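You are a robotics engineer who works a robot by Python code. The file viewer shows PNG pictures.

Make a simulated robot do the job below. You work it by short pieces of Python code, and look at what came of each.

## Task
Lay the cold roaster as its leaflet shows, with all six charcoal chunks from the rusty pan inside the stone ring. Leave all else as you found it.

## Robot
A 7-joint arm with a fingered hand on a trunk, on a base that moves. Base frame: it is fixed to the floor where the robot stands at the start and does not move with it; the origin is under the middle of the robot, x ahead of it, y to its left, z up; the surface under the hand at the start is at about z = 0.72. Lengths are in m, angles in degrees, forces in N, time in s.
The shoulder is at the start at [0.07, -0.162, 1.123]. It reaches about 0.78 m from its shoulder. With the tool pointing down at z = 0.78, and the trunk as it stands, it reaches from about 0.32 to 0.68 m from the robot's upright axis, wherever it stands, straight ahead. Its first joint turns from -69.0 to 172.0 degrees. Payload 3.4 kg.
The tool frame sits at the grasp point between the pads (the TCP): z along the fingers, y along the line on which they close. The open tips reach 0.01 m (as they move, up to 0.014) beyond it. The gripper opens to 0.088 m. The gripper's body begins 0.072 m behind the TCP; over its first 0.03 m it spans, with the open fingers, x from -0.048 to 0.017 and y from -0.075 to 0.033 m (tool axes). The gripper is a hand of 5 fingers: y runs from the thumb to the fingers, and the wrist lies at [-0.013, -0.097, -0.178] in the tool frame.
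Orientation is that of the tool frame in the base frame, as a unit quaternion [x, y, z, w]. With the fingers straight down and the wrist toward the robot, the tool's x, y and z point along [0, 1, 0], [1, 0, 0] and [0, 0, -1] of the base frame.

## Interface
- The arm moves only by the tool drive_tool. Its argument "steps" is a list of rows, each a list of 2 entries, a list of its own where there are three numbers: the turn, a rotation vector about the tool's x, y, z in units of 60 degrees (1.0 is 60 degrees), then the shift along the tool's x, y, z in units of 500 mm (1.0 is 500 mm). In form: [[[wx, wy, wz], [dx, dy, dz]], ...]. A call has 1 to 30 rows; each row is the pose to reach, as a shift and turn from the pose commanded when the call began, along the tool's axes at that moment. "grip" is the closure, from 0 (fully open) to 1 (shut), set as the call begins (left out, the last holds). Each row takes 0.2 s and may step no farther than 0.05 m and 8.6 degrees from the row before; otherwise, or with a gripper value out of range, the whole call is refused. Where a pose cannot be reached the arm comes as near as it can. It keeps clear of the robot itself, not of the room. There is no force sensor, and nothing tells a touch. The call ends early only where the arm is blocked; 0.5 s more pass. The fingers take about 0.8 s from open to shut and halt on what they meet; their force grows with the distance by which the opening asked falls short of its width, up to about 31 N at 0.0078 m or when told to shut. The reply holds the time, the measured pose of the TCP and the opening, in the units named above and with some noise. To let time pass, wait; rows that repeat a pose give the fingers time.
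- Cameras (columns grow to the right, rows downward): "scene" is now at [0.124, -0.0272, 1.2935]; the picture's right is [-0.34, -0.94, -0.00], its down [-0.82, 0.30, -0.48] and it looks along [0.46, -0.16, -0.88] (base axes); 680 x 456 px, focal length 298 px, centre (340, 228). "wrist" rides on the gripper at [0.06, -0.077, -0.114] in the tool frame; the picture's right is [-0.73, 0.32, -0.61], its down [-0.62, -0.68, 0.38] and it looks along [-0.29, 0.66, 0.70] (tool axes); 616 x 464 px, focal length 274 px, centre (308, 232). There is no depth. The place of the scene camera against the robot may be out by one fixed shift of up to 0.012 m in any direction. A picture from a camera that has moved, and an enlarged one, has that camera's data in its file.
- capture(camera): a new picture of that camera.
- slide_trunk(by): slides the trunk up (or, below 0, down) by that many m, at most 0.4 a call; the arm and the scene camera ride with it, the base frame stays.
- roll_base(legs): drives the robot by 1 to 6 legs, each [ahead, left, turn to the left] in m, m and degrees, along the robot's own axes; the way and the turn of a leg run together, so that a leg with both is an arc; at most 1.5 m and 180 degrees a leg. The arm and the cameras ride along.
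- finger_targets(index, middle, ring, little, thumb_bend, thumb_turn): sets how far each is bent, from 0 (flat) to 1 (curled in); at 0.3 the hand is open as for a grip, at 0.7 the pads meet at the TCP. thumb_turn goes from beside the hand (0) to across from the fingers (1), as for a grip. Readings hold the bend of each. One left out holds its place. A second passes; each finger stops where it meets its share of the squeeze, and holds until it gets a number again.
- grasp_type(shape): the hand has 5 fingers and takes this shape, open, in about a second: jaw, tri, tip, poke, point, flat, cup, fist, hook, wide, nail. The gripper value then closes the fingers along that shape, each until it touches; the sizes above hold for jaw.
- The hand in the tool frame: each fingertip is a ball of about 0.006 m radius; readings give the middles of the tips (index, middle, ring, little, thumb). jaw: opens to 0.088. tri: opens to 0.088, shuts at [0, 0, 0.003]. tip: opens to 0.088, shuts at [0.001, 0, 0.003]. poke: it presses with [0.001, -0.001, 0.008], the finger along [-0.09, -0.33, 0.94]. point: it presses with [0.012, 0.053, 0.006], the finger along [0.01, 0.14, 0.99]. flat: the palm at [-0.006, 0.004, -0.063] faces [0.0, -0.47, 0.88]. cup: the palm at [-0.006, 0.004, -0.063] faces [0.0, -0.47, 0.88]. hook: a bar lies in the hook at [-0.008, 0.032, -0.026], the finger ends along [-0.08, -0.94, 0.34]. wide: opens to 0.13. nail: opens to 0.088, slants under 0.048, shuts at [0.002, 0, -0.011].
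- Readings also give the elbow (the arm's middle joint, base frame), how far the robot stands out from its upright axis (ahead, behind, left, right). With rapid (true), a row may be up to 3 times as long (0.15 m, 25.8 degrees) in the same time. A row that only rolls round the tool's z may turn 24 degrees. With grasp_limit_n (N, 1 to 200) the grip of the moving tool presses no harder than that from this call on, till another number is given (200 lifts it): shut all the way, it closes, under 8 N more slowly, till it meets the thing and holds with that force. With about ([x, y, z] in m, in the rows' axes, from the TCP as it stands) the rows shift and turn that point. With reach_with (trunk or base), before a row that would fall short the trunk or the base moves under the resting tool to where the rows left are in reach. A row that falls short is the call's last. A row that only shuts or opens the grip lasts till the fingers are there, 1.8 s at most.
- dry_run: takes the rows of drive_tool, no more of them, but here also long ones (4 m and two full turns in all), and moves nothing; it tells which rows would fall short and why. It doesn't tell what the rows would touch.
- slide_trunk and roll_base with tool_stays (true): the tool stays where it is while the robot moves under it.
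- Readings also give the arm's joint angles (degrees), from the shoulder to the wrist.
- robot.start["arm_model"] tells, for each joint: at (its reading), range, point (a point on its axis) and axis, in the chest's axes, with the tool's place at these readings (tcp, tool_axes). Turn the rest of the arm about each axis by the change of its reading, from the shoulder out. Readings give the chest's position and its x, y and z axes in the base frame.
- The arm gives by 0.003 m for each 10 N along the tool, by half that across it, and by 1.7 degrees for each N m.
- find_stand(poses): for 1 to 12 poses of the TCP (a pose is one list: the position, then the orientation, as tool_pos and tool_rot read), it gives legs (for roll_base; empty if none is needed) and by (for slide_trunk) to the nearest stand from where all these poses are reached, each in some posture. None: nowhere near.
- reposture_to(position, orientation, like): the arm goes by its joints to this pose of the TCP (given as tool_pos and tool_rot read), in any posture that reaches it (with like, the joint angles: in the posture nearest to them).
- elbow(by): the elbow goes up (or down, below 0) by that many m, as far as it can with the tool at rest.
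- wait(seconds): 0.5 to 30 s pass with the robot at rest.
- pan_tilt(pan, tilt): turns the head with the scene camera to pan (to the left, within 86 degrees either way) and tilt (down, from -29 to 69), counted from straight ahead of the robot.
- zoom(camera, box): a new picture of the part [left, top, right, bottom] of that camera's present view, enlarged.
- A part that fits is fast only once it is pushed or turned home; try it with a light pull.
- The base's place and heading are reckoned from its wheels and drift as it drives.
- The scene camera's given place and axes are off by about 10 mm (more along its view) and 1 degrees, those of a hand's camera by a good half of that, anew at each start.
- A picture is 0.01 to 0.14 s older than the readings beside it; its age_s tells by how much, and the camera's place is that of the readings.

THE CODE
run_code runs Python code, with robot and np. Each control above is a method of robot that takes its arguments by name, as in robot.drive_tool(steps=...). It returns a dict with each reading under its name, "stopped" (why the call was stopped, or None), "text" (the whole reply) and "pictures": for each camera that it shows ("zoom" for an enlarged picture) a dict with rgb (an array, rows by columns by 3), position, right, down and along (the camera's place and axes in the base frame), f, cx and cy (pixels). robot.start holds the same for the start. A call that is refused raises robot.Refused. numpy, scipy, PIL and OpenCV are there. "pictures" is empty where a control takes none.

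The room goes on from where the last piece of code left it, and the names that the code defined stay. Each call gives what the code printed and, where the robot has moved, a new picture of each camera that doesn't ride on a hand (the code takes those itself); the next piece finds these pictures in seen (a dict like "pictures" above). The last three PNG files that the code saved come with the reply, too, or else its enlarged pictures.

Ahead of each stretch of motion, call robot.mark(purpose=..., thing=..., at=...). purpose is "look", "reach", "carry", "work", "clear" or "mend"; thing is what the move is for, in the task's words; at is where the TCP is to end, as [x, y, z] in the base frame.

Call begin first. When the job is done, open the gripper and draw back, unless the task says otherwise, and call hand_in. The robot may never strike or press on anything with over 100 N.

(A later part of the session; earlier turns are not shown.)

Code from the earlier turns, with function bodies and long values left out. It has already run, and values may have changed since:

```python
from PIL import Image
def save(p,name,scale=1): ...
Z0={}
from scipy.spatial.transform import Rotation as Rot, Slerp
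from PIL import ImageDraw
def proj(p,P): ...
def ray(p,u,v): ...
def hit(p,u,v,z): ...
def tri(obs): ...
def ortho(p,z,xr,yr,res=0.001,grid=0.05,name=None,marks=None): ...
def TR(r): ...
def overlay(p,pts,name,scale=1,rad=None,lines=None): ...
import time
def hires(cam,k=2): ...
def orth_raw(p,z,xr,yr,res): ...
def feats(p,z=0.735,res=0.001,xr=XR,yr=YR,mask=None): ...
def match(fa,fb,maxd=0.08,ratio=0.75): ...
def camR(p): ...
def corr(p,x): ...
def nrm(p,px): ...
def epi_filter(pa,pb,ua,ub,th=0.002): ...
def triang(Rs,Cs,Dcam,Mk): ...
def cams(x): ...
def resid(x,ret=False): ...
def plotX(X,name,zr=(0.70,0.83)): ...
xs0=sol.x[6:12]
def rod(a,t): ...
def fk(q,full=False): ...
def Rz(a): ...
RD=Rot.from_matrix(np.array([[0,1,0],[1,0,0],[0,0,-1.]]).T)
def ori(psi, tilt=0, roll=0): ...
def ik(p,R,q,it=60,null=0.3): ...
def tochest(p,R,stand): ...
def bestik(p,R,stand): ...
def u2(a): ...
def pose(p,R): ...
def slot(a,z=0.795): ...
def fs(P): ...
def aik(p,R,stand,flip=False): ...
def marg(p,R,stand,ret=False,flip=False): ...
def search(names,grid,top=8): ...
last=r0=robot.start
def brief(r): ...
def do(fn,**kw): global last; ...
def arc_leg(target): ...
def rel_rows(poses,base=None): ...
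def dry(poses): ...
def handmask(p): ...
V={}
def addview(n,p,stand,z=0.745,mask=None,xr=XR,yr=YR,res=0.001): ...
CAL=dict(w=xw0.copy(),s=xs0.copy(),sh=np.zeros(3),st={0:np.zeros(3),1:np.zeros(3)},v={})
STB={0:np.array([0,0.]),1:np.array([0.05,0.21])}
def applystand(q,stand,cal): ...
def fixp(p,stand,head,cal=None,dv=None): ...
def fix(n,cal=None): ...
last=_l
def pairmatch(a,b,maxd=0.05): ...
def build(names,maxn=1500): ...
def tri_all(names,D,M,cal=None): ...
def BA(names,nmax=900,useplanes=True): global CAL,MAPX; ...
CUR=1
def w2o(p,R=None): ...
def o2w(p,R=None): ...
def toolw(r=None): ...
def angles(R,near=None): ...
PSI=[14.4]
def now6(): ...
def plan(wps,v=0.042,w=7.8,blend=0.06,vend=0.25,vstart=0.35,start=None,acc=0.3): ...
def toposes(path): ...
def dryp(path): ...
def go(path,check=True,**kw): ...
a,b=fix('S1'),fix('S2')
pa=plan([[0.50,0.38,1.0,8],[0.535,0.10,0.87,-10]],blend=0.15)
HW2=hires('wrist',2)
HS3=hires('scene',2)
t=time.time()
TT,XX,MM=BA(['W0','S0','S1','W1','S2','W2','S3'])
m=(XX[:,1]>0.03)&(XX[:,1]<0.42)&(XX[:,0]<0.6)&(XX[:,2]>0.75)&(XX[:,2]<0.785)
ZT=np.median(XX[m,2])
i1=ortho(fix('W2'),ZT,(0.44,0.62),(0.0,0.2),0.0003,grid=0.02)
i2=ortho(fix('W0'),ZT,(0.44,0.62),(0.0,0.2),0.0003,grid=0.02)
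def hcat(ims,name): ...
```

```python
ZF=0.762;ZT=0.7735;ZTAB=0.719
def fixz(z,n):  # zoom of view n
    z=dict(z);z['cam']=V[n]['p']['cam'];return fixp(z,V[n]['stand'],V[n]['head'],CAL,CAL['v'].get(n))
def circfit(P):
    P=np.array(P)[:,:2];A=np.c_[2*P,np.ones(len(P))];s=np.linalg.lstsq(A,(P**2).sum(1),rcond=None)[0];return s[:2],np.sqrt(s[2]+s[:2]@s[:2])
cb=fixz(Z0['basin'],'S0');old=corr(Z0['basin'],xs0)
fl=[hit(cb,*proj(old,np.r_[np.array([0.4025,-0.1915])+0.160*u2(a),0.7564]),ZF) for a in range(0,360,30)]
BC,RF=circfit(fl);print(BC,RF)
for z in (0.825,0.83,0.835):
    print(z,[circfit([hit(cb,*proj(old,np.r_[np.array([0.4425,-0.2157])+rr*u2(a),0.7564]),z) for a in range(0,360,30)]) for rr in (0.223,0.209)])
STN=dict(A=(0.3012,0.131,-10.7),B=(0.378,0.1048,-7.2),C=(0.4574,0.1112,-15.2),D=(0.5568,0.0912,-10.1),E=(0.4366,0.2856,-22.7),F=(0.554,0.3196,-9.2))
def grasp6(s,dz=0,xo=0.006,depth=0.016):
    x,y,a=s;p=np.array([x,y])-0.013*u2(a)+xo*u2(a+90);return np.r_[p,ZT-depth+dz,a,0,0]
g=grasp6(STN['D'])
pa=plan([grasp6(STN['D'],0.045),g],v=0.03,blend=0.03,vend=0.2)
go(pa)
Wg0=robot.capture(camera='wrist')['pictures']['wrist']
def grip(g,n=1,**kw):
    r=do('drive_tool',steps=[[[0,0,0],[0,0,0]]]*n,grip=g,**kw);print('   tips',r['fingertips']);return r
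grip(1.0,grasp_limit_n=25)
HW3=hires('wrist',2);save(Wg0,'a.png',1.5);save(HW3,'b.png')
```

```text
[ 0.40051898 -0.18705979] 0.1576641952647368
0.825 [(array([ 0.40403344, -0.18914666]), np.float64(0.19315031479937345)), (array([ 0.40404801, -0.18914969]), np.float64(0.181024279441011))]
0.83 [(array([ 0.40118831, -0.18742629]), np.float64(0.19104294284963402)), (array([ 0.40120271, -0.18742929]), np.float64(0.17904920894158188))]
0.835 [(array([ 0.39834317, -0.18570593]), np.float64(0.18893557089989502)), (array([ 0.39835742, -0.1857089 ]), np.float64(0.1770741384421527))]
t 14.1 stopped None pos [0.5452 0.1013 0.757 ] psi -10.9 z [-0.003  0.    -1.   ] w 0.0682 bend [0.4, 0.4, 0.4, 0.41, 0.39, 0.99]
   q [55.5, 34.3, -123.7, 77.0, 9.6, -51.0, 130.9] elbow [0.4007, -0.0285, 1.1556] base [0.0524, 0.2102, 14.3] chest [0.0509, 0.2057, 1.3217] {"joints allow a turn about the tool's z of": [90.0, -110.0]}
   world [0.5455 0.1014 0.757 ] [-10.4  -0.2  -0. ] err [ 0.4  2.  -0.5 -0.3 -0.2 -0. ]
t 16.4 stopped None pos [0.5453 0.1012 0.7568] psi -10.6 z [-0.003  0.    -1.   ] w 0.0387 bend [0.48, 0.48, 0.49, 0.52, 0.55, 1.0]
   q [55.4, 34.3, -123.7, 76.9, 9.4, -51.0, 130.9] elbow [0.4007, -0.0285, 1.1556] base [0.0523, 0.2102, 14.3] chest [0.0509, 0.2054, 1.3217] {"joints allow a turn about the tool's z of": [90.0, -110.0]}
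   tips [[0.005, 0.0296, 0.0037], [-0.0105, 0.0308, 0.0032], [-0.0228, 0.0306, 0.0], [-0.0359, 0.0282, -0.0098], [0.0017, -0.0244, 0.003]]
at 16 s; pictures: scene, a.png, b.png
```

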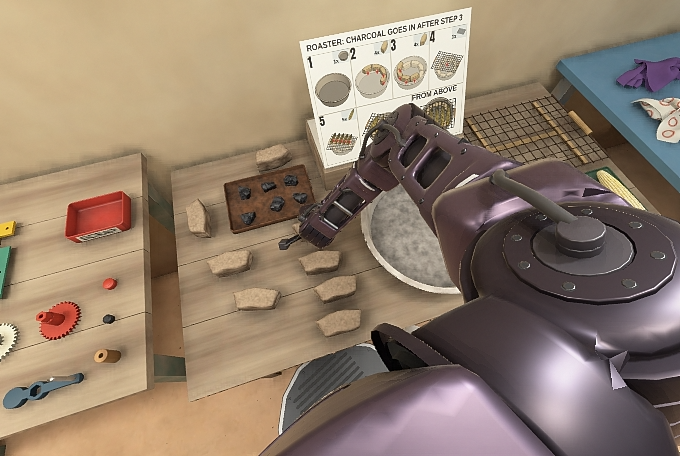

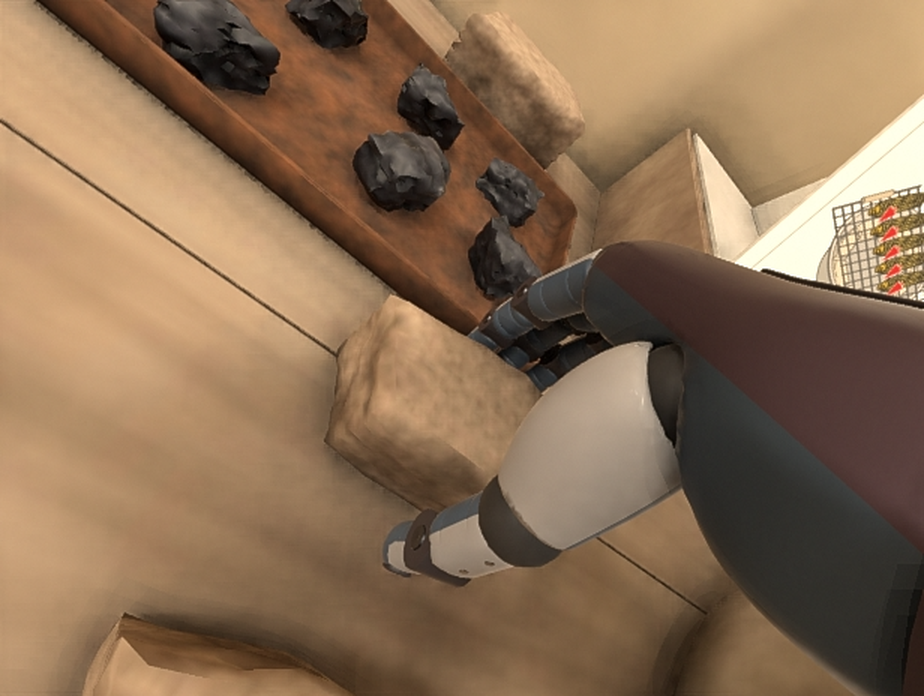

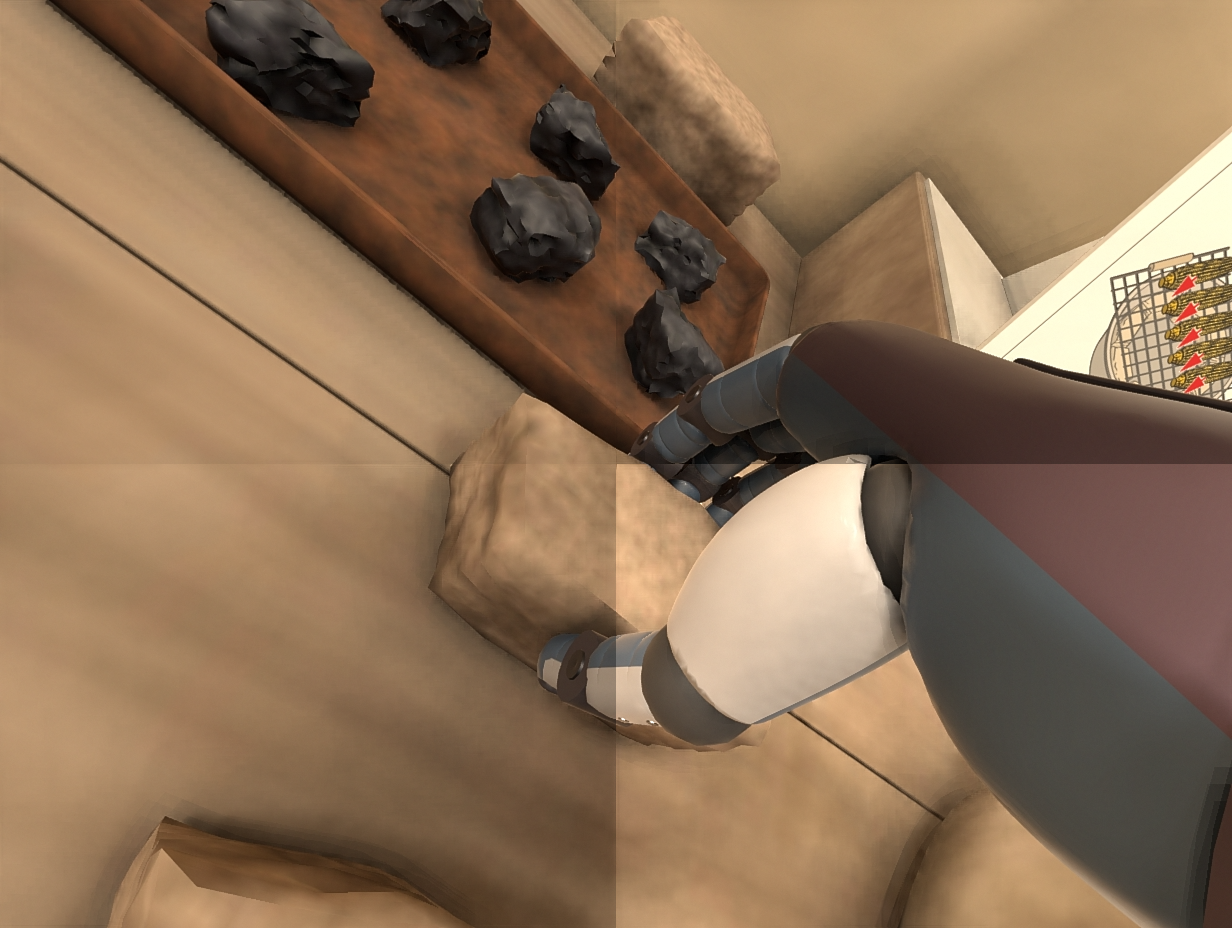

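```python
BC=np.array([0.4008,-0.1872]);RC=0.142;TH0=-8
OUT=np.array([[0,0.054],[0.0072,0.027],[0.0095,0],[0.0072,-0.027],[0,-0.054],[-0.0378,-0.0395],[-0.0378,0.0395],[0,0.054]])
def outline(s,z=0):
    return np.array([np.r_[np.array(s[:2])+o[0]*u2(s[2])+o[1]*u2(s[2]+90),z] for o in OUT])
def slotpose(a): return (*(BC+RC*u2(a)),a)
HELD={}
def sethold(s,zbase=ZTAB):
    p,R=toolw();HELD['p']=R.inv().apply(np.r_[s[:2],zbase]-p);HELD['R']=R.inv()*Rz(s[2])
def heldpose():
    p,R=toolw();q=p+R.apply(HELD['p']);return q,(R*HELD['R']).as_euler('ZYX',degrees=True)
def place6(s,zbase,near):
    R=Rz(s[2])*HELD['R'].inv();p=np.r_[s[:2],zbase]-R.apply(HELD['p']);return np.r_[p,angles(R,near)]
def up(x,dz): x=np.array(x,float);x[2]+=dz;return x
def atz(x,z): x=np.array(x,float);x[2]=z;return x
def wfix(p): p=dict(p);p['cam']='wrist';return fixp(p,CUR,0)
def sfix(p): p=dict(p);p['cam']='scene';return fixp(p,CUR,last['robot x, y, heading'][2])
def circ(c,r,z,n=72): return np.array([np.r_[c+r*u2(a),z] for a in np.linspace(0,360,n+1)])
def overlay(p,pts,name,scale=1,rad=None,lines=None):
    im=Image.fromarray(p['rgb']).resize((int(p['rgb'].shape[1]*scale),int(p['rgb'].shape[0]*scale)),Image.LANCZOS); d=ImageDraw.Draw(im)
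    for P in pts:
        u,v=proj(p,P)*scale
        rr=2 if rad is None else rad*p['f']*scale/((np.array(P)-p['position'])@p['along'])
        d.ellipse([u-rr,v-rr,u+rr,v+rr],outline=(0,255,0))
    for L in (lines or []):
        L=np.array(L);ok=(L-p['position'])@p['along']>0.02;uv=proj(p,L)*scale
        for k in range(len(L)-1):
            if ok[k] and ok[k+1]: d.line([tuple(uv[k]),tuple(uv[k+1])],fill=(0,255,0))
    if name: im.save(name)
    return im
sethold(STN['D'])
tg=place6(slotpose(37),ZF,37);print(tg)
n=now6()
robot.mark(purpose='carry',thing='first stone',at=[float(a) for a in tg[:3]])
pa=plan([atz(n,0.905),atz(tg,0.905),atz(tg,0.865)],blend=[0.07,0.035])
print(len(pa),dryp(np.r_[pa,[tg]]))
go(pa)
HW4=hires('wrist',2);q,a=heldpose();print(q,a)
overlay(wfix(HW4),[],'a.png',lines=[circ(BC,0.158,ZF),circ(BC,0.179,0.831),circ(BC,0.191,0.831),outline((*q[:2],a[0]),q[2]+0.0545)])
```

```text
[ 4.99172582e-01 -1.03070690e-01  7.99800000e-01  3.69431863e+01
 -1.61262496e-01 -1.49932172e-02]
13 every row is in reach
t 19.5 stopped None pos [ 0.4977 -0.103   0.8662] psi 36.4 z [-0.003  0.004 -1.   ] w 0.0374 bend [0.48, 0.48, 0.49, 0.54, 0.55, 1.0]
   q [46.7, 80.2, -102.9, 87.6, 13.0, 6.1, 61.2] elbow [0.2812, -0.2066, 1.2652] base [0.0524, 0.2102, 14.3] chest [0.0524, 0.2034, 1.3224] {"joints allow a turn about the tool's z of": [0.0, -280.0]}
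   world [ 0.4997 -0.1033  0.8662] [36.8 -0.   0.3] err [ 0.5 -0.2  1.2 -0.1  0.2  0.3]
[ 0.51467158 -0.10176878  0.82839862] [36.87991262 -0.16038269  0.27118677]
at 20 s; pictures: scene, a.png
```

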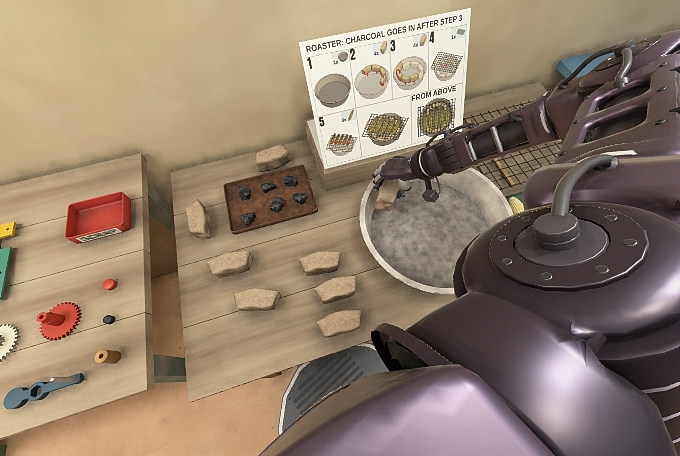

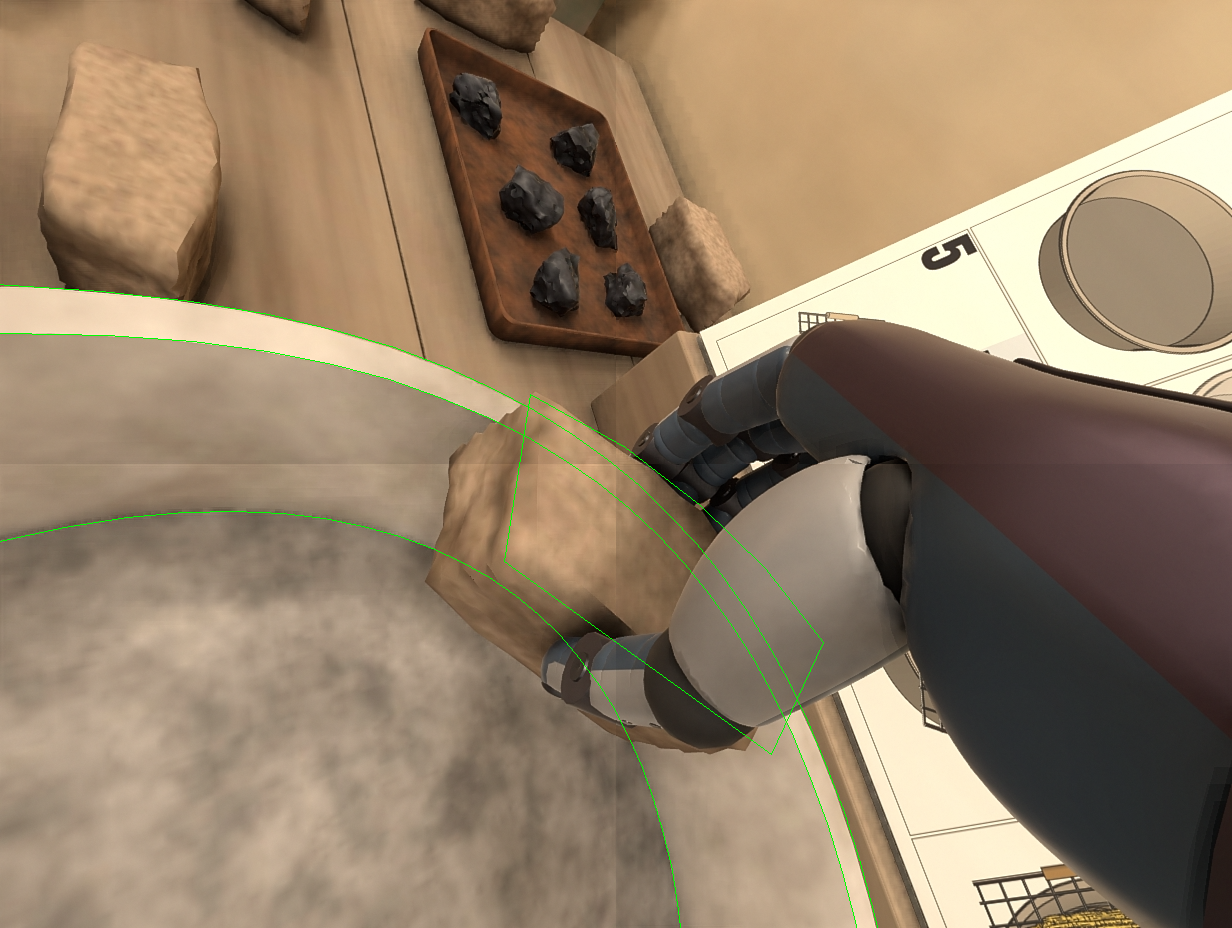

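```python
pa=plan([up(tg,-0.0005)],v=0.02,vend=0.12)
print(len(pa))
go(pa)
Wa=robot.capture(camera='wrist')['pictures']['wrist']
robot.mark(purpose='clear',thing='first stone',at=[float(a) for a in atz(tg,0.88)[:3]])
grip(0.43)
HW5=hires('wrist',2)
L=[circ(BC,0.158,ZF),circ(BC,0.179,0.831),outline(slotpose(37),ZF+0.0545),outline(slotpose(37),ZF)]
overlay(wfix(Wa),[],'a.png',2,lines=L);overlay(wfix(HW5),[],'b.png',lines=L)
```

```text
7
t 21.4 stopped None pos [ 0.4962 -0.1044  0.8016] psi 36.3 z [ 0.004 -0.006 -1.   ] w 0.0372 bend [0.48, 0.48, 0.49, 0.53, 0.55, 1.0]
   q [27.7, 69.7, -86.4, 72.8, 20.5, 10.1, 49.6] elbow [0.2917, -0.1859, 1.2033] base [0.0523, 0.2102, 14.3] chest [0.052, 0.2031, 1.3233] {"joints allow a turn about the tool's z of": [0.0, -70.0]}
   world [ 0.4982 -0.1047  0.8016] [36.7 -0.  -0.4] err [-1.  -1.6  2.3 -0.2  0.1 -0.4]
t 22.5 stopped None pos [ 0.4946 -0.1055  0.799 ] psi 36.3 z [-0.001 -0.011 -1.   ] w 0.0526 bend [0.45, 0.46, 0.46, 0.47, 0.47, 1.0]
   q [27.4, 69.6, -86.4, 72.6, 20.5, 10.2, 49.5] elbow [0.2898, -0.1865, 1.2039] base [0.0523, 0.2102, 14.3] chest [0.0493, 0.2025, 1.3232] {"joints allow a turn about the tool's z of": [0.0, -70.0]}
   tips [[0.0051, 0.0332, 0.0043], [-0.0096, 0.0327, 0.0034], [-0.0233, 0.0325, -0.0001], [-0.0354, 0.0336, -0.0096], [0.0001, -0.0335, 0.0027]]
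at 22 s; pictures: scene, a.png, b.png
```

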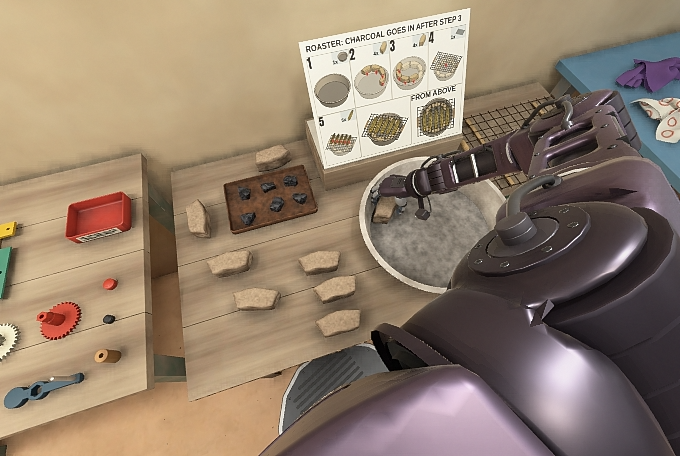

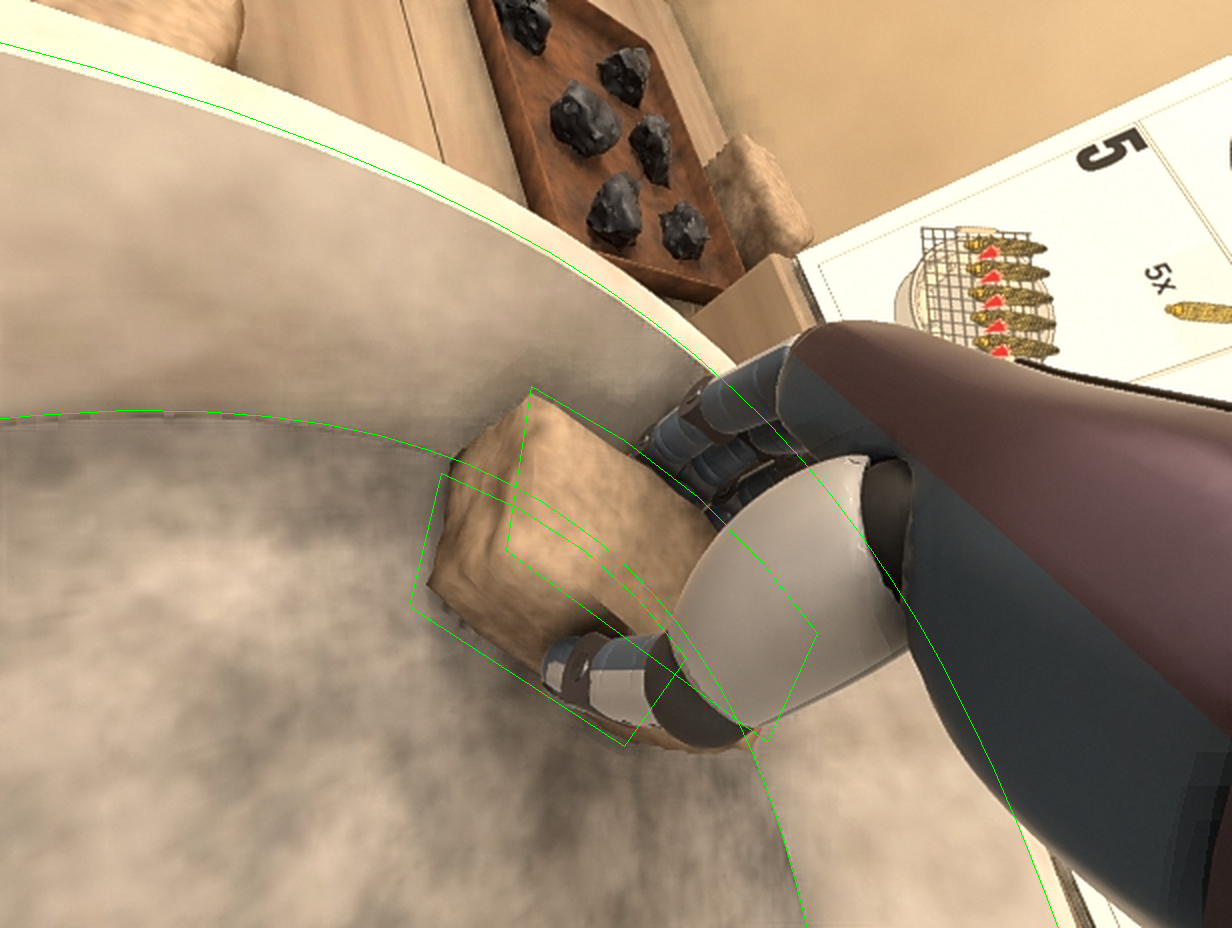

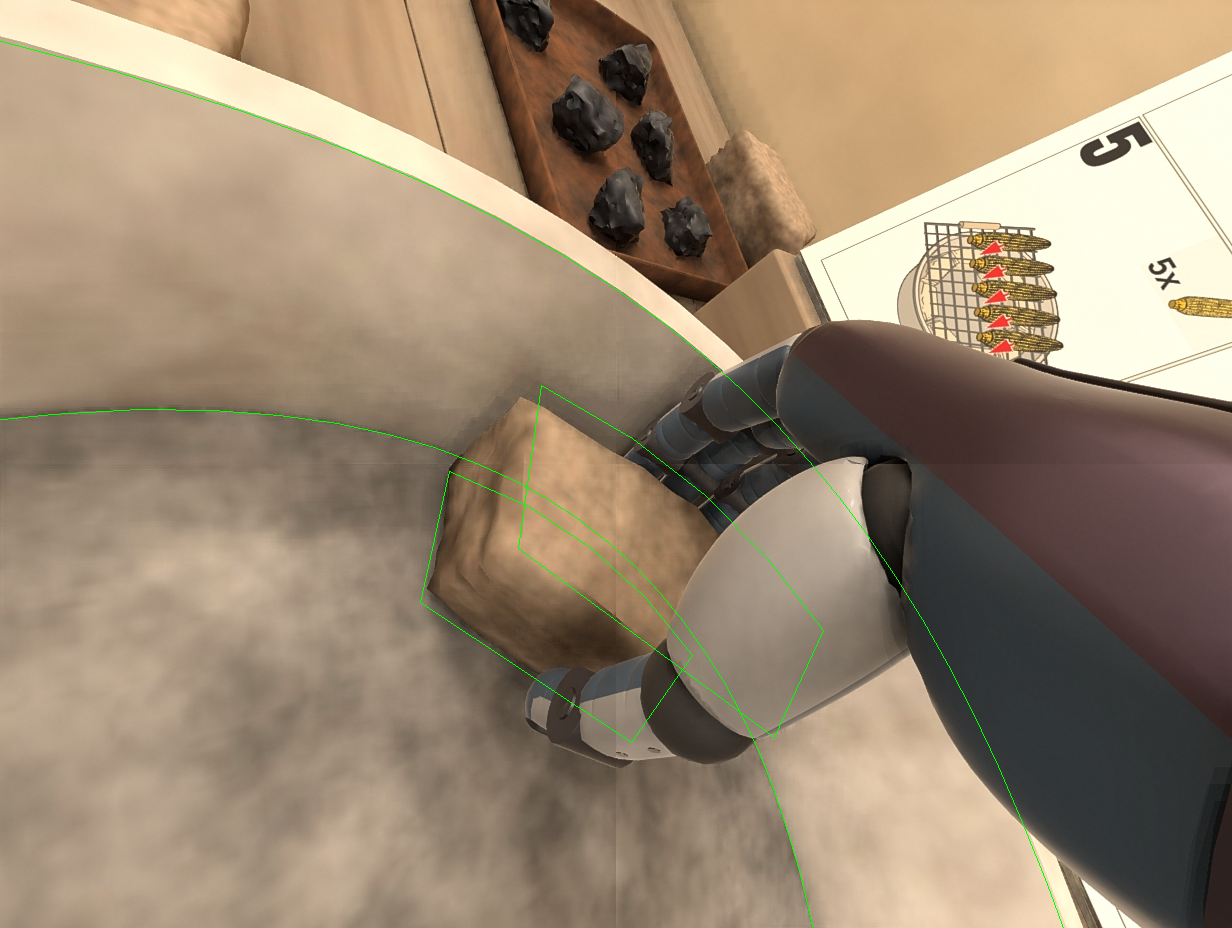

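```python
n=now6();g=grasp6(STN['C'])
robot.mark(purpose='reach',thing='second stone',at=[float(a) for a in g[:3]])
pa=plan([atz(n,0.885),atz(g,0.875),atz(g,0.815)],blend=[0.04,0.05])
go(pa)
HW6=hires('wrist',2);HS4=hires('scene',2)
def polys(ss): return [outline(s) for s in ss]
def basinview(p,name,z=None,res=0.0005,ss=None):
    ss=[slotpose(TH0+45*k) for k in range(8)] if ss is None else ss
    return ortho(p,z or ZF+0.0545,(BC[0]-0.2,BC[0]+0.2),(BC[1]-0.2,BC[1]+0.2),res,grid=None,name=name,marks=polys(ss))
def stoneview(p,s,name=None,z=None,h=0.08):
    return ortho(p,z or ZT,(s[0]-h,s[0]+h),(s[1]-h,s[1]+h),0.0003,grid=0.02,name=name,marks=polys([s]))
hcat([basinview(sfix(HS4),None),stoneview(wfix(HW6),STN['C'])],'a.png')
```

```text
t 26.2 stopped None pos [0.4452 0.121  0.8158] psi -15.2 z [ 0.002  0.004 -1.   ] w 0.0507 bend [0.47, 0.47, 0.47, 0.47, 0.48, 1.0]
   q [-0.3, 34.7, -45.0, 107.4, -13.5, -75.6, 84.4] elbow [0.2139, -0.0817, 1.0555] base [0.0523, 0.2102, 14.3] chest [0.0516, 0.2053, 1.3212] {"joints allow a turn about the tool's z of": [40.0, -90.0]}
   world [0.4453 0.1203 0.8158] [-14.7   0.    0.3] err [-1.1 -0.1  0.8  0.5  0.   0.3]
at 26 s; pictures: scene, a.png
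```

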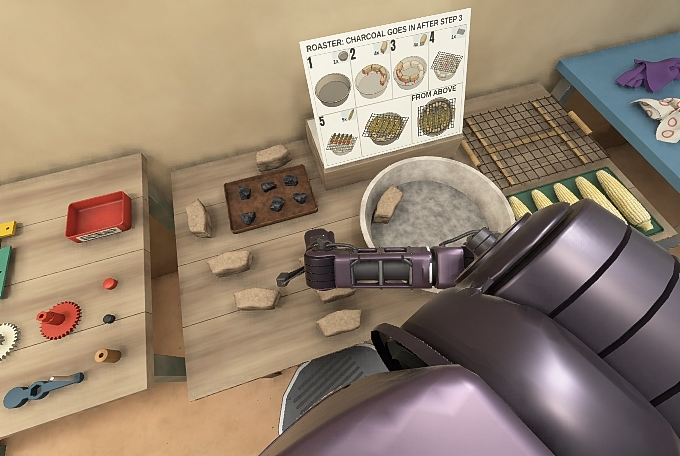

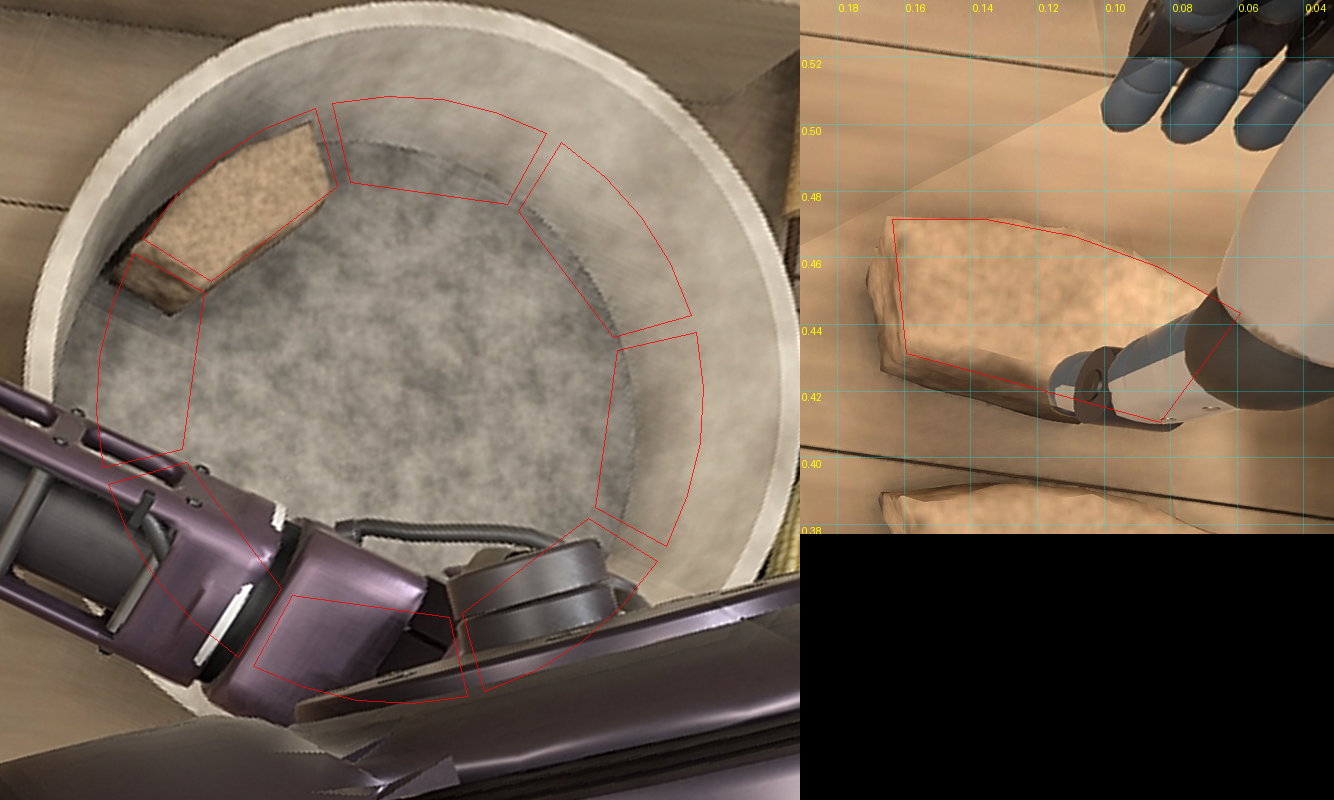

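```python
def wcap(): return robot.capture(camera='wrist')['pictures']['wrist']
def pickstone(s,g=None):
    g=grasp6(s) if g is None else g
    go(plan([g],v=0.022,vend=0.2,vstart=0.2),grip=0.25)
    r=grip(1.0,grasp_limit_n=25);sethold(s)
    assert 0.03<r['grip_width']<0.052
    return wcap()
def carrystone(a,name,near=None,via=None,hover=0.862,s=None,dryonly=False):
    global tg
    tg=place6(s or slotpose(a),ZF,a if near is None else near);n=now6()
    pa=plan([atz(n,0.905)]+(via or [])+[atz(tg,0.905),atz(tg,hover)],blend=[0.07]+[0.1]*len(via or [])+[0.035])
    t=dryp(np.r_[pa,[tg]]);print(len(pa),t)
    if dryonly or 'short' in t: return False
    robot.mark(purpose='carry',thing=name,at=[float(v) for v in tg[:3]])
    go(pa,check=False);return True
PLACED={37:slotpose(37)}
def hoverview(name='a.png'):
    global HW
    HW=hires('wrist',2);q,a=heldpose();print(q.round(4),a.round(1))
    overlay(wfix(HW),[],name,lines=[circ(BC,0.158,ZF),circ(BC,0.179,0.831),outline((*q[:2],a[0]),q[2]+0.0545)]+[outline(s,ZF+0.0545) for s in PLACED.values()])
Wg=pickstone(STN['C'])
if carrystone(-8,'second stone'): hoverview()
```

```text
t 27.9 stopped None pos [0.4474 0.1223 0.7573] psi -15.7 z [ 0.005  0.004 -1.   ] w 0.0639 bend [0.4, 0.4, 0.4, 0.42, 0.42, 0.99]
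   q [0.8, 30.3, -47.0, 92.8, -17.6, -65.6, 89.0] elbow [0.2151, -0.0594, 1.0422] base [0.0524, 0.2102, 14.3] chest [0.0505, 0.2051, 1.3211] {"joints allow a turn about the tool's z of": [50.0, -350.0]}
   world [0.4475 0.1216 0.7573] [-15.2   0.2   0.3] err [ 1.1  1.2 -0.2 -0.   0.2  0.3]
t 29.6 stopped None pos [0.4481 0.1218 0.7571] psi -15.8 z [-0.001  0.002 -1.   ] w 0.039 bend [0.49, 0.48, 0.49, 0.53, 0.55, 1.0]
   q [0.8, 30.5, -47.0, 92.8, -17.3, -65.5, 88.8] elbow [0.2153, -0.0588, 1.0444] base [0.0524, 0.2102, 14.3] chest [0.0506, 0.2049, 1.3212] {"joints allow a turn about the tool's z of": [50.0, -350.0]}
   tips [[0.005, 0.0288, 0.0023], [-0.0085, 0.0302, 0.0033], [-0.0227, 0.0303, 0.0002], [-0.0357, 0.0269, -0.0101], [0.0007, -0.0248, 0.0022]]
15 every row is in reach
t 33.7 stopped None pos [ 0.5275 -0.1971  0.8633] psi -8.8 z [ 0.001 -0.002 -1.   ] w 0.0374 bend [0.49, 0.49, 0.49, 0.54, 0.55, 1.0]
   q [-18.2, 46.7, 14.4, 82.6, 42.7, -41.0, 11.4] elbow [0.1793, -0.1658, 1.1154] base [0.0524, 0.2102, 14.3] chest [0.0517, 0.2023, 1.3213] {"joints allow a turn about the tool's z of": [140.0, -70.0]}
   world [ 0.5302 -0.1971  0.8633] [-8.3  0.1 -0.1] err [-0.9  1.1  1.3 -0.1  0.2 -0.1]
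[ 0.5407 -0.2059  0.8253] [-8.1 -0.2 -0.1]
at 34 s; pictures: scene, a.png
```

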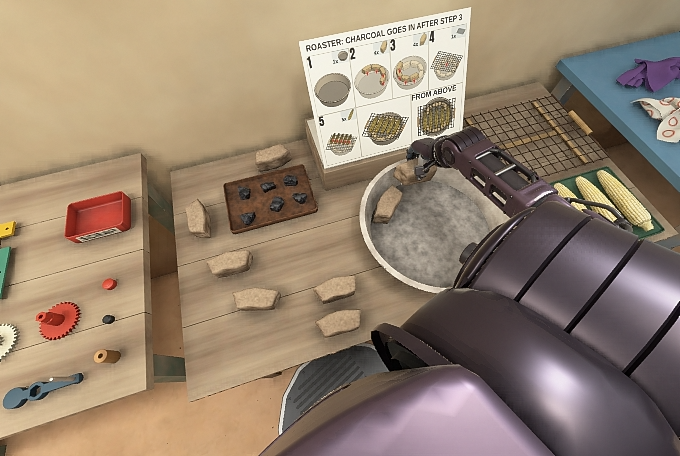

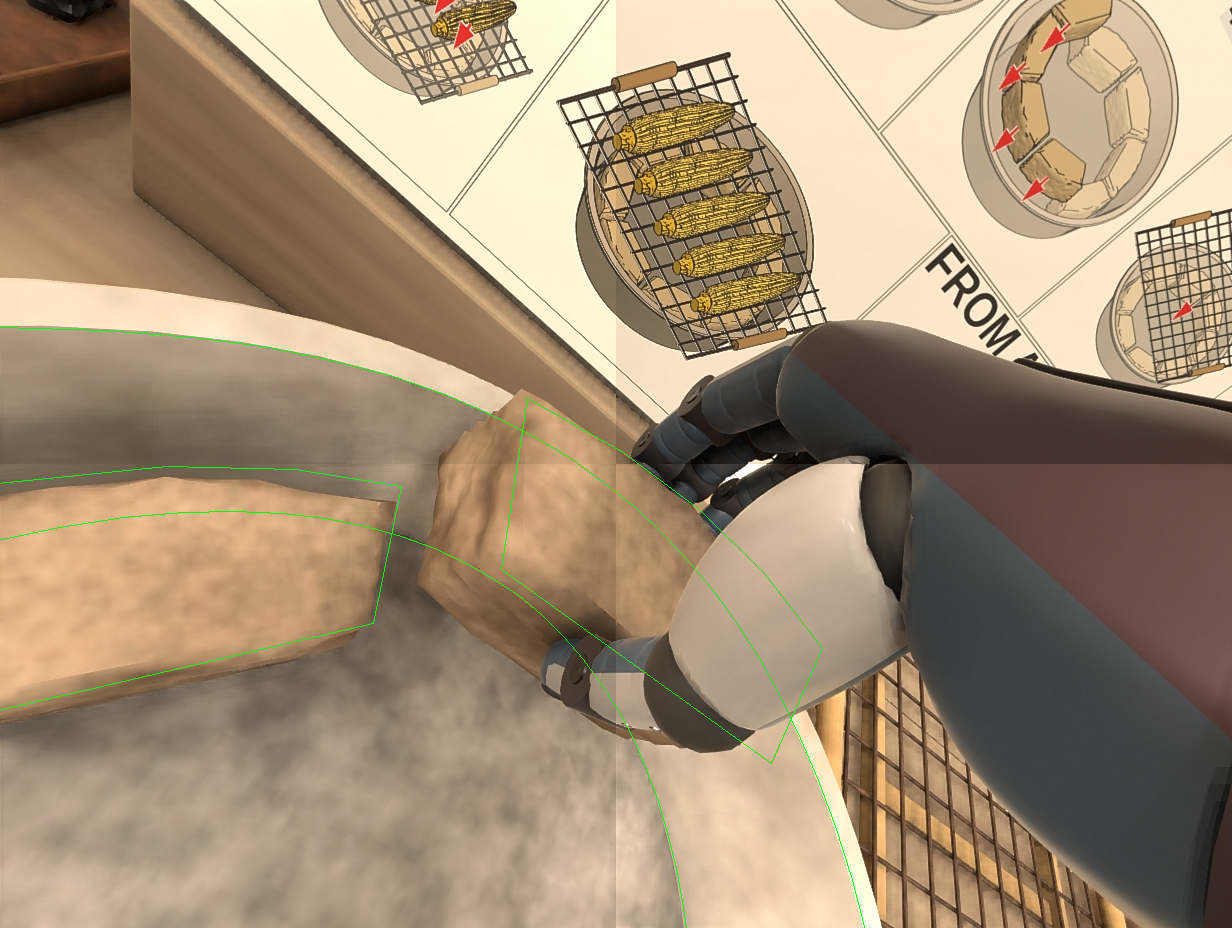

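```python
def setstone(a,name,gr=0.43,dz=0.0):
    global Wrel
    go(plan([up(tg,dz)],v=0.02,vend=0.12))
    robot.mark(purpose='clear',thing=name,at=[float(v) for v in atz(tg,0.88)[:3]])
    grip(gr);Wrel=wcap();PLACED[a]=slotpose(a)
    overlay(wfix(Wrel),[],'b.png',1.5,lines=[circ(BC,0.158,ZF)]+[outline(s,ZF+0.0545) for s in PLACED.values()])
def tostone(s,name,g=None,via=None,dryonly=False):
    global HW,HS
    n=now6();g=grasp6(s) if g is None else g
    pa=plan([atz(n,0.885)]+(via or [])+[atz(g,0.875),atz(g,0.815)],blend=[0.04]+[0.1]*len(via or [])+[0.05])
    t=dryp(np.r_[pa,[g]]);print(len(pa),t)
    if dryonly or 'short' in t: return False
    robot.mark(purpose='reach',thing=name,at=[float(a) for a in g[:3]])
    go(pa,check=False);HW=hires('wrist',2);HS=hires('scene',2)
    hcat([basinview(sfix(HS),None),stoneview(wfix(HW),s)],'a.png');return True
setstone(-8,'second stone')
tostone(STN['B'],'third stone')
```

```text
t 35.4 stopped None pos [ 0.5275 -0.1992  0.8034] psi -8.4 z [ 0.007  0.001 -1.   ] w 0.0372 bend [0.49, 0.49, 0.49, 0.54, 0.55, 1.0]
   q [-10.6, 43.3, 6.4, 66.7, 47.4, -30.2, 1.4] elbow [0.1976, -0.1452, 1.0975] base [0.0523, 0.2103, 14.3] chest [0.0486, 0.2044, 1.3215] {"joints allow a turn about the tool's z of": [120.0, -10.0]}
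   world [ 0.5302 -0.1992  0.8034] [-7.9  0.4  0.1] err [-0.8 -1.   3.3  0.3  0.5  0. ]
t 36.7 stopped None pos [ 0.5236 -0.1994  0.8014] psi -8.4 z [ 0.003 -0.    -1.   ] w 0.0511 bend [0.46, 0.47, 0.45, 0.47, 0.47, 1.0]
   q [-10.6, 43.1, 6.4, 66.4, 47.3, -30.1, 1.3] elbow [0.1976, -0.1452, 1.0975] base [0.0523, 0.2102, 14.3] chest [0.0473, 0.2033, 1.3216] {"joints allow a turn about the tool's z of": [120.0, -10.0]}
   tips [[0.0052, 0.0321, 0.003], [-0.0097, 0.0318, 0.0036], [-0.0229, 0.0342, 0.0001], [-0.0354, 0.0333, -0.01], [-0.0003, -0.0319, 0.002]]
14 every row is in reach
t 40.6 stopped None pos [0.3718 0.114  0.8153] psi -7.7 z [-0.005  0.003 -1.   ] w 0.0506 bend [0.47, 0.47, 0.47, 0.47, 0.47, 1.0]
   q [-28.8, 13.0, -14.3, 116.6, -22.6, -59.0, 49.1] elbow [0.0566, -0.0236, 1.0431] base [0.0524, 0.2102, 14.3] chest [0.0495, 0.2052, 1.3216] {"joints allow a turn about the tool's z of": [10.0, -90.0]}
   world [0.372  0.1127 0.8153] [-7.2 -0.3  0.1] err [ 6.1  0.3  0.3 -0.  -0.3  0.1]
at 41 s; pictures: scene, b.png, a.png
```

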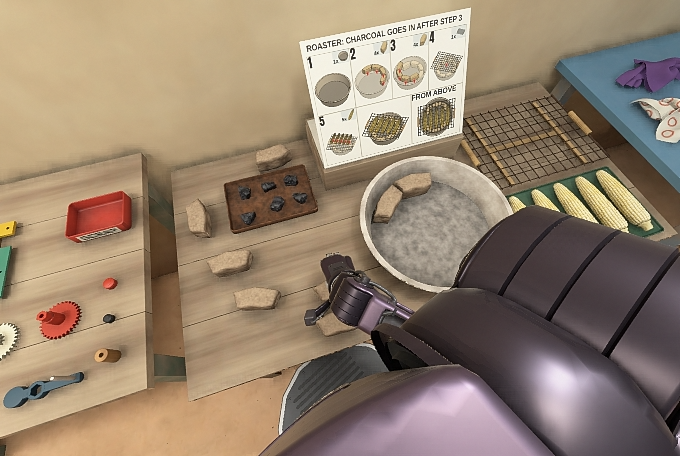

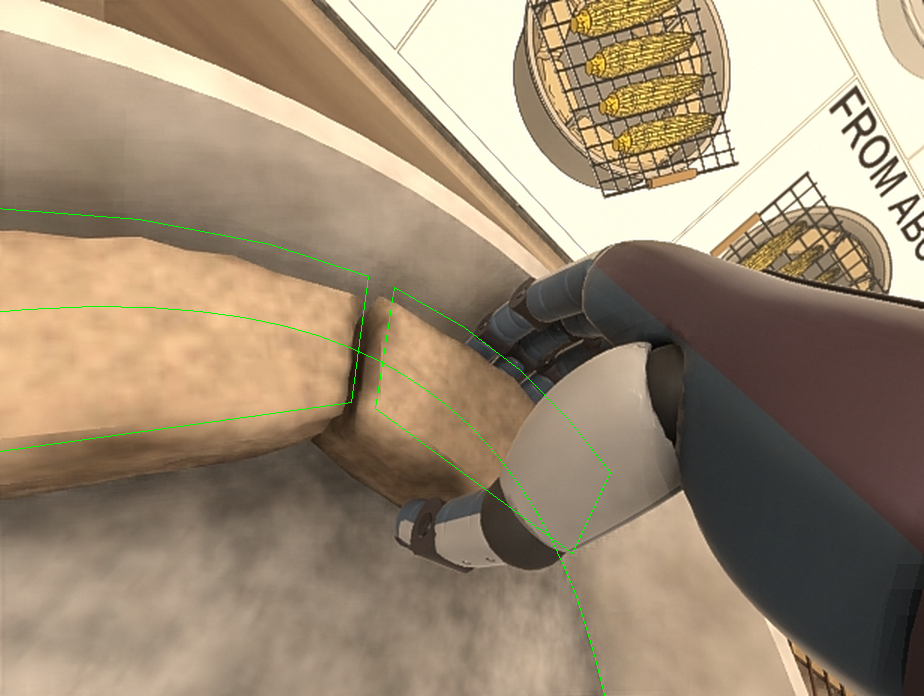

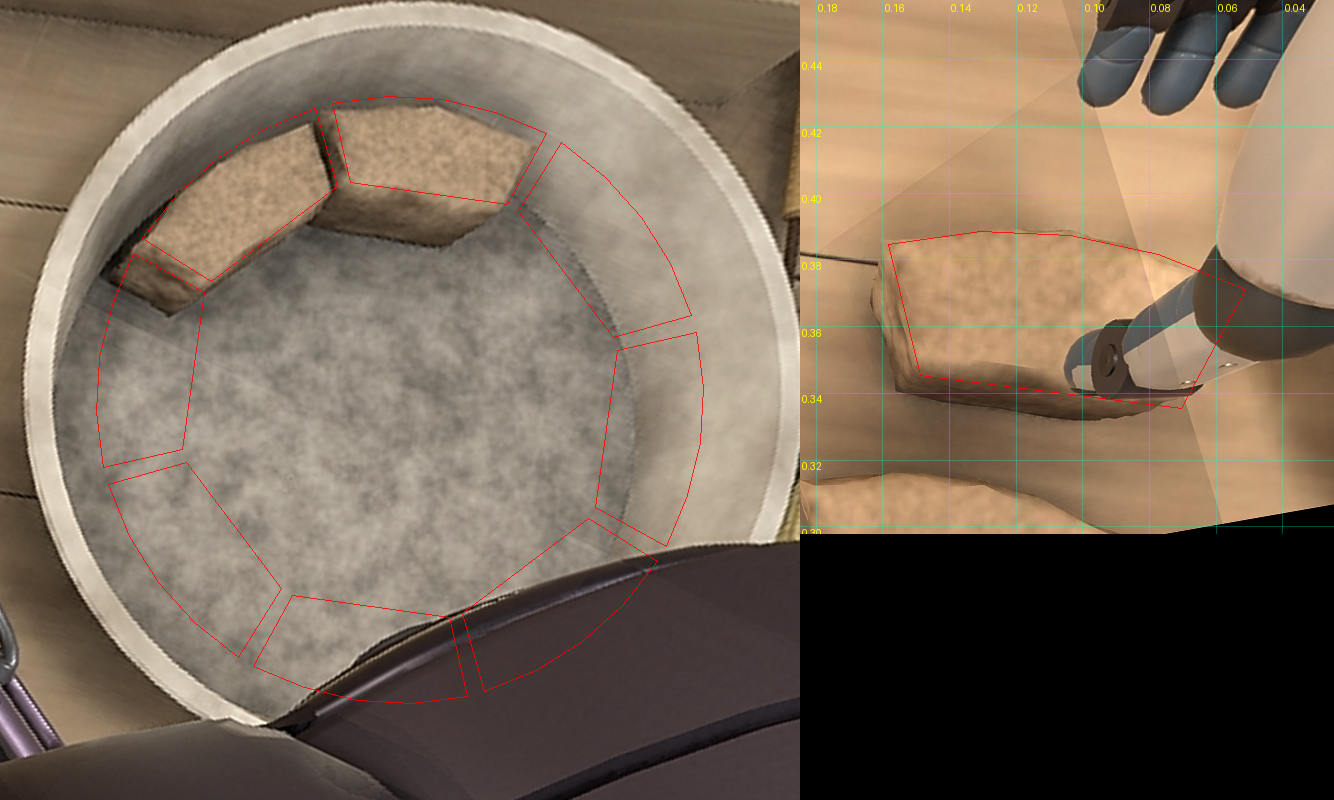

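```python
CMD=[None]
def go(path,check=True,usecmd=False,**kw):
    if check:
        t=dryp(path)
        if 'short' in t or 'refused' in t: raise RuntimeError(t)
    assert len(path)<=30,len(path)
    P=toposes(path)
    r=do('drive_tool',steps=rel_rows(P,CMD[0] if usecmd else None),**kw);PSI[0]=path[-1][3];CMD[0]=P[-1]
    n=now6();print('   world',n[:3].round(4),n[3:].round(1),'err',((n-path[-1])*[1e3,1e3,1e3,1,1,1]).round(1))
    if r['stopped'] or np.linalg.norm(n[:3]-path[-1][:3])>0.012: raise RuntimeError('short: '+r['text'])
    return r
def cmd6():
    p,R=o2w(*CMD[0]);return np.r_[p,angles(R,PSI[0])]
def brief(r):
    print('t',r['time'],'stopped',r['stopped'],'w',r['grip_width'],'bend',r['bend'],'q',[round(a) for a in r['joint angles']],'chest',r['chest position'],{k:r[k] for k in r if k not in r0 and 'joints allow' not in k} or '')
def grasp6(s,dz=0,xo=0.006,depth=0.020,tilt=10):
    x,y,a=s;p=np.array([x,y])-0.0105*u2(a)+xo*u2(a+90);return np.r_[p,ZT-depth+dz,a,tilt,0]
def pickstone(s,g=None,op=0.33):
    g=grasp6(s) if g is None else g
    go(plan([up(g,0.03),g],v=0.022,vend=0.2,vstart=0.2,blend=0.02),grip=op)
    r=grip(1.0,grasp_limit_n=25);sethold(s)
    assert 0.03<r['grip_width']<0.052
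    return wcap()
def tostone(s,name,g=None,via=None,dryonly=False):
    global HW,HS
    n=cmd6();g=grasp6(s) if g is None else g
    pa=plan([atz(n,0.885)]+(via or [])+[atz(g,0.875),atz(g,0.815)],blend=[0.04]+[0.1]*len(via or [])+[0.05],start=n)
    t=dryp(np.r_[pa,[g]]);print(len(pa),t)
    if dryonly or 'short' in t: return False
    robot.mark(purpose='reach',thing=name,at=[float(a) for a in g[:3]])
    go(pa,check=False,usecmd=True);HW=hires('wrist',2);HS=hires('scene',2)
    hcat([basinview(sfix(HS),None),stoneview(wfix(HW),s)],'a.png');return True
g=grasp6(STN['B']);t1=np.r_[BC+0.131*u2(-53),0.797,-53,10,0]
print(dryp(np.array([g,atz(g,0.9),atz(t1,0.9),t1])))
STN['B']=(0.378,0.106,-7.2)
Wg=pickstone(STN['B'])
save(Wg,'b.png',1.5)
if carrystone(-53,'third stone'): hoverview()
```

```text
every row is in reach
t 42.3 stopped None w 0.0577 bend [0.44, 0.44, 0.44, 0.45, 0.44, 0.99] q [-28, 13, -21, 98, -49, -43, 76] chest [0.0498, 0.2052, 1.3204] 
   world [0.3661 0.1129 0.7536] [-7.   9.7 -0.1] err [-2.2 -0.3  0.1  0.2 -0.3 -0.1]
t 43.8 stopped None w 0.0379 bend [0.5, 0.5, 0.5, 0.53, 0.55, 1.0] q [-28, 14, -21, 98, -48, -43, 76] chest [0.0497, 0.205, 1.3205] 
   tips [[0.0047, 0.0275, 0.0028], [-0.0085, 0.0276, 0.003], [-0.0231, 0.0273, -0.0005], [-0.0354, 0.0277, -0.0102], [-0.0005, -0.0268, 0.0035]]
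17 every row is in reach
t 48.3 stopped None w 0.0356 bend [0.51, 0.51, 0.51, 0.54, 0.55, 1.0] q [-24, 42, 20, 86, 2, -52, 71] chest [0.0506, 0.2028, 1.3216] 
   world [ 0.481  -0.2873  0.8629] [-53.1   9.7   0.3] err [-1.6  0.1  0.9 -0.2  0.1  0.3]
[ 0.4848 -0.3005  0.8279] [-53.2  -0.1   0.3]
at 48 s; pictures: scene, b.png, a.png
```

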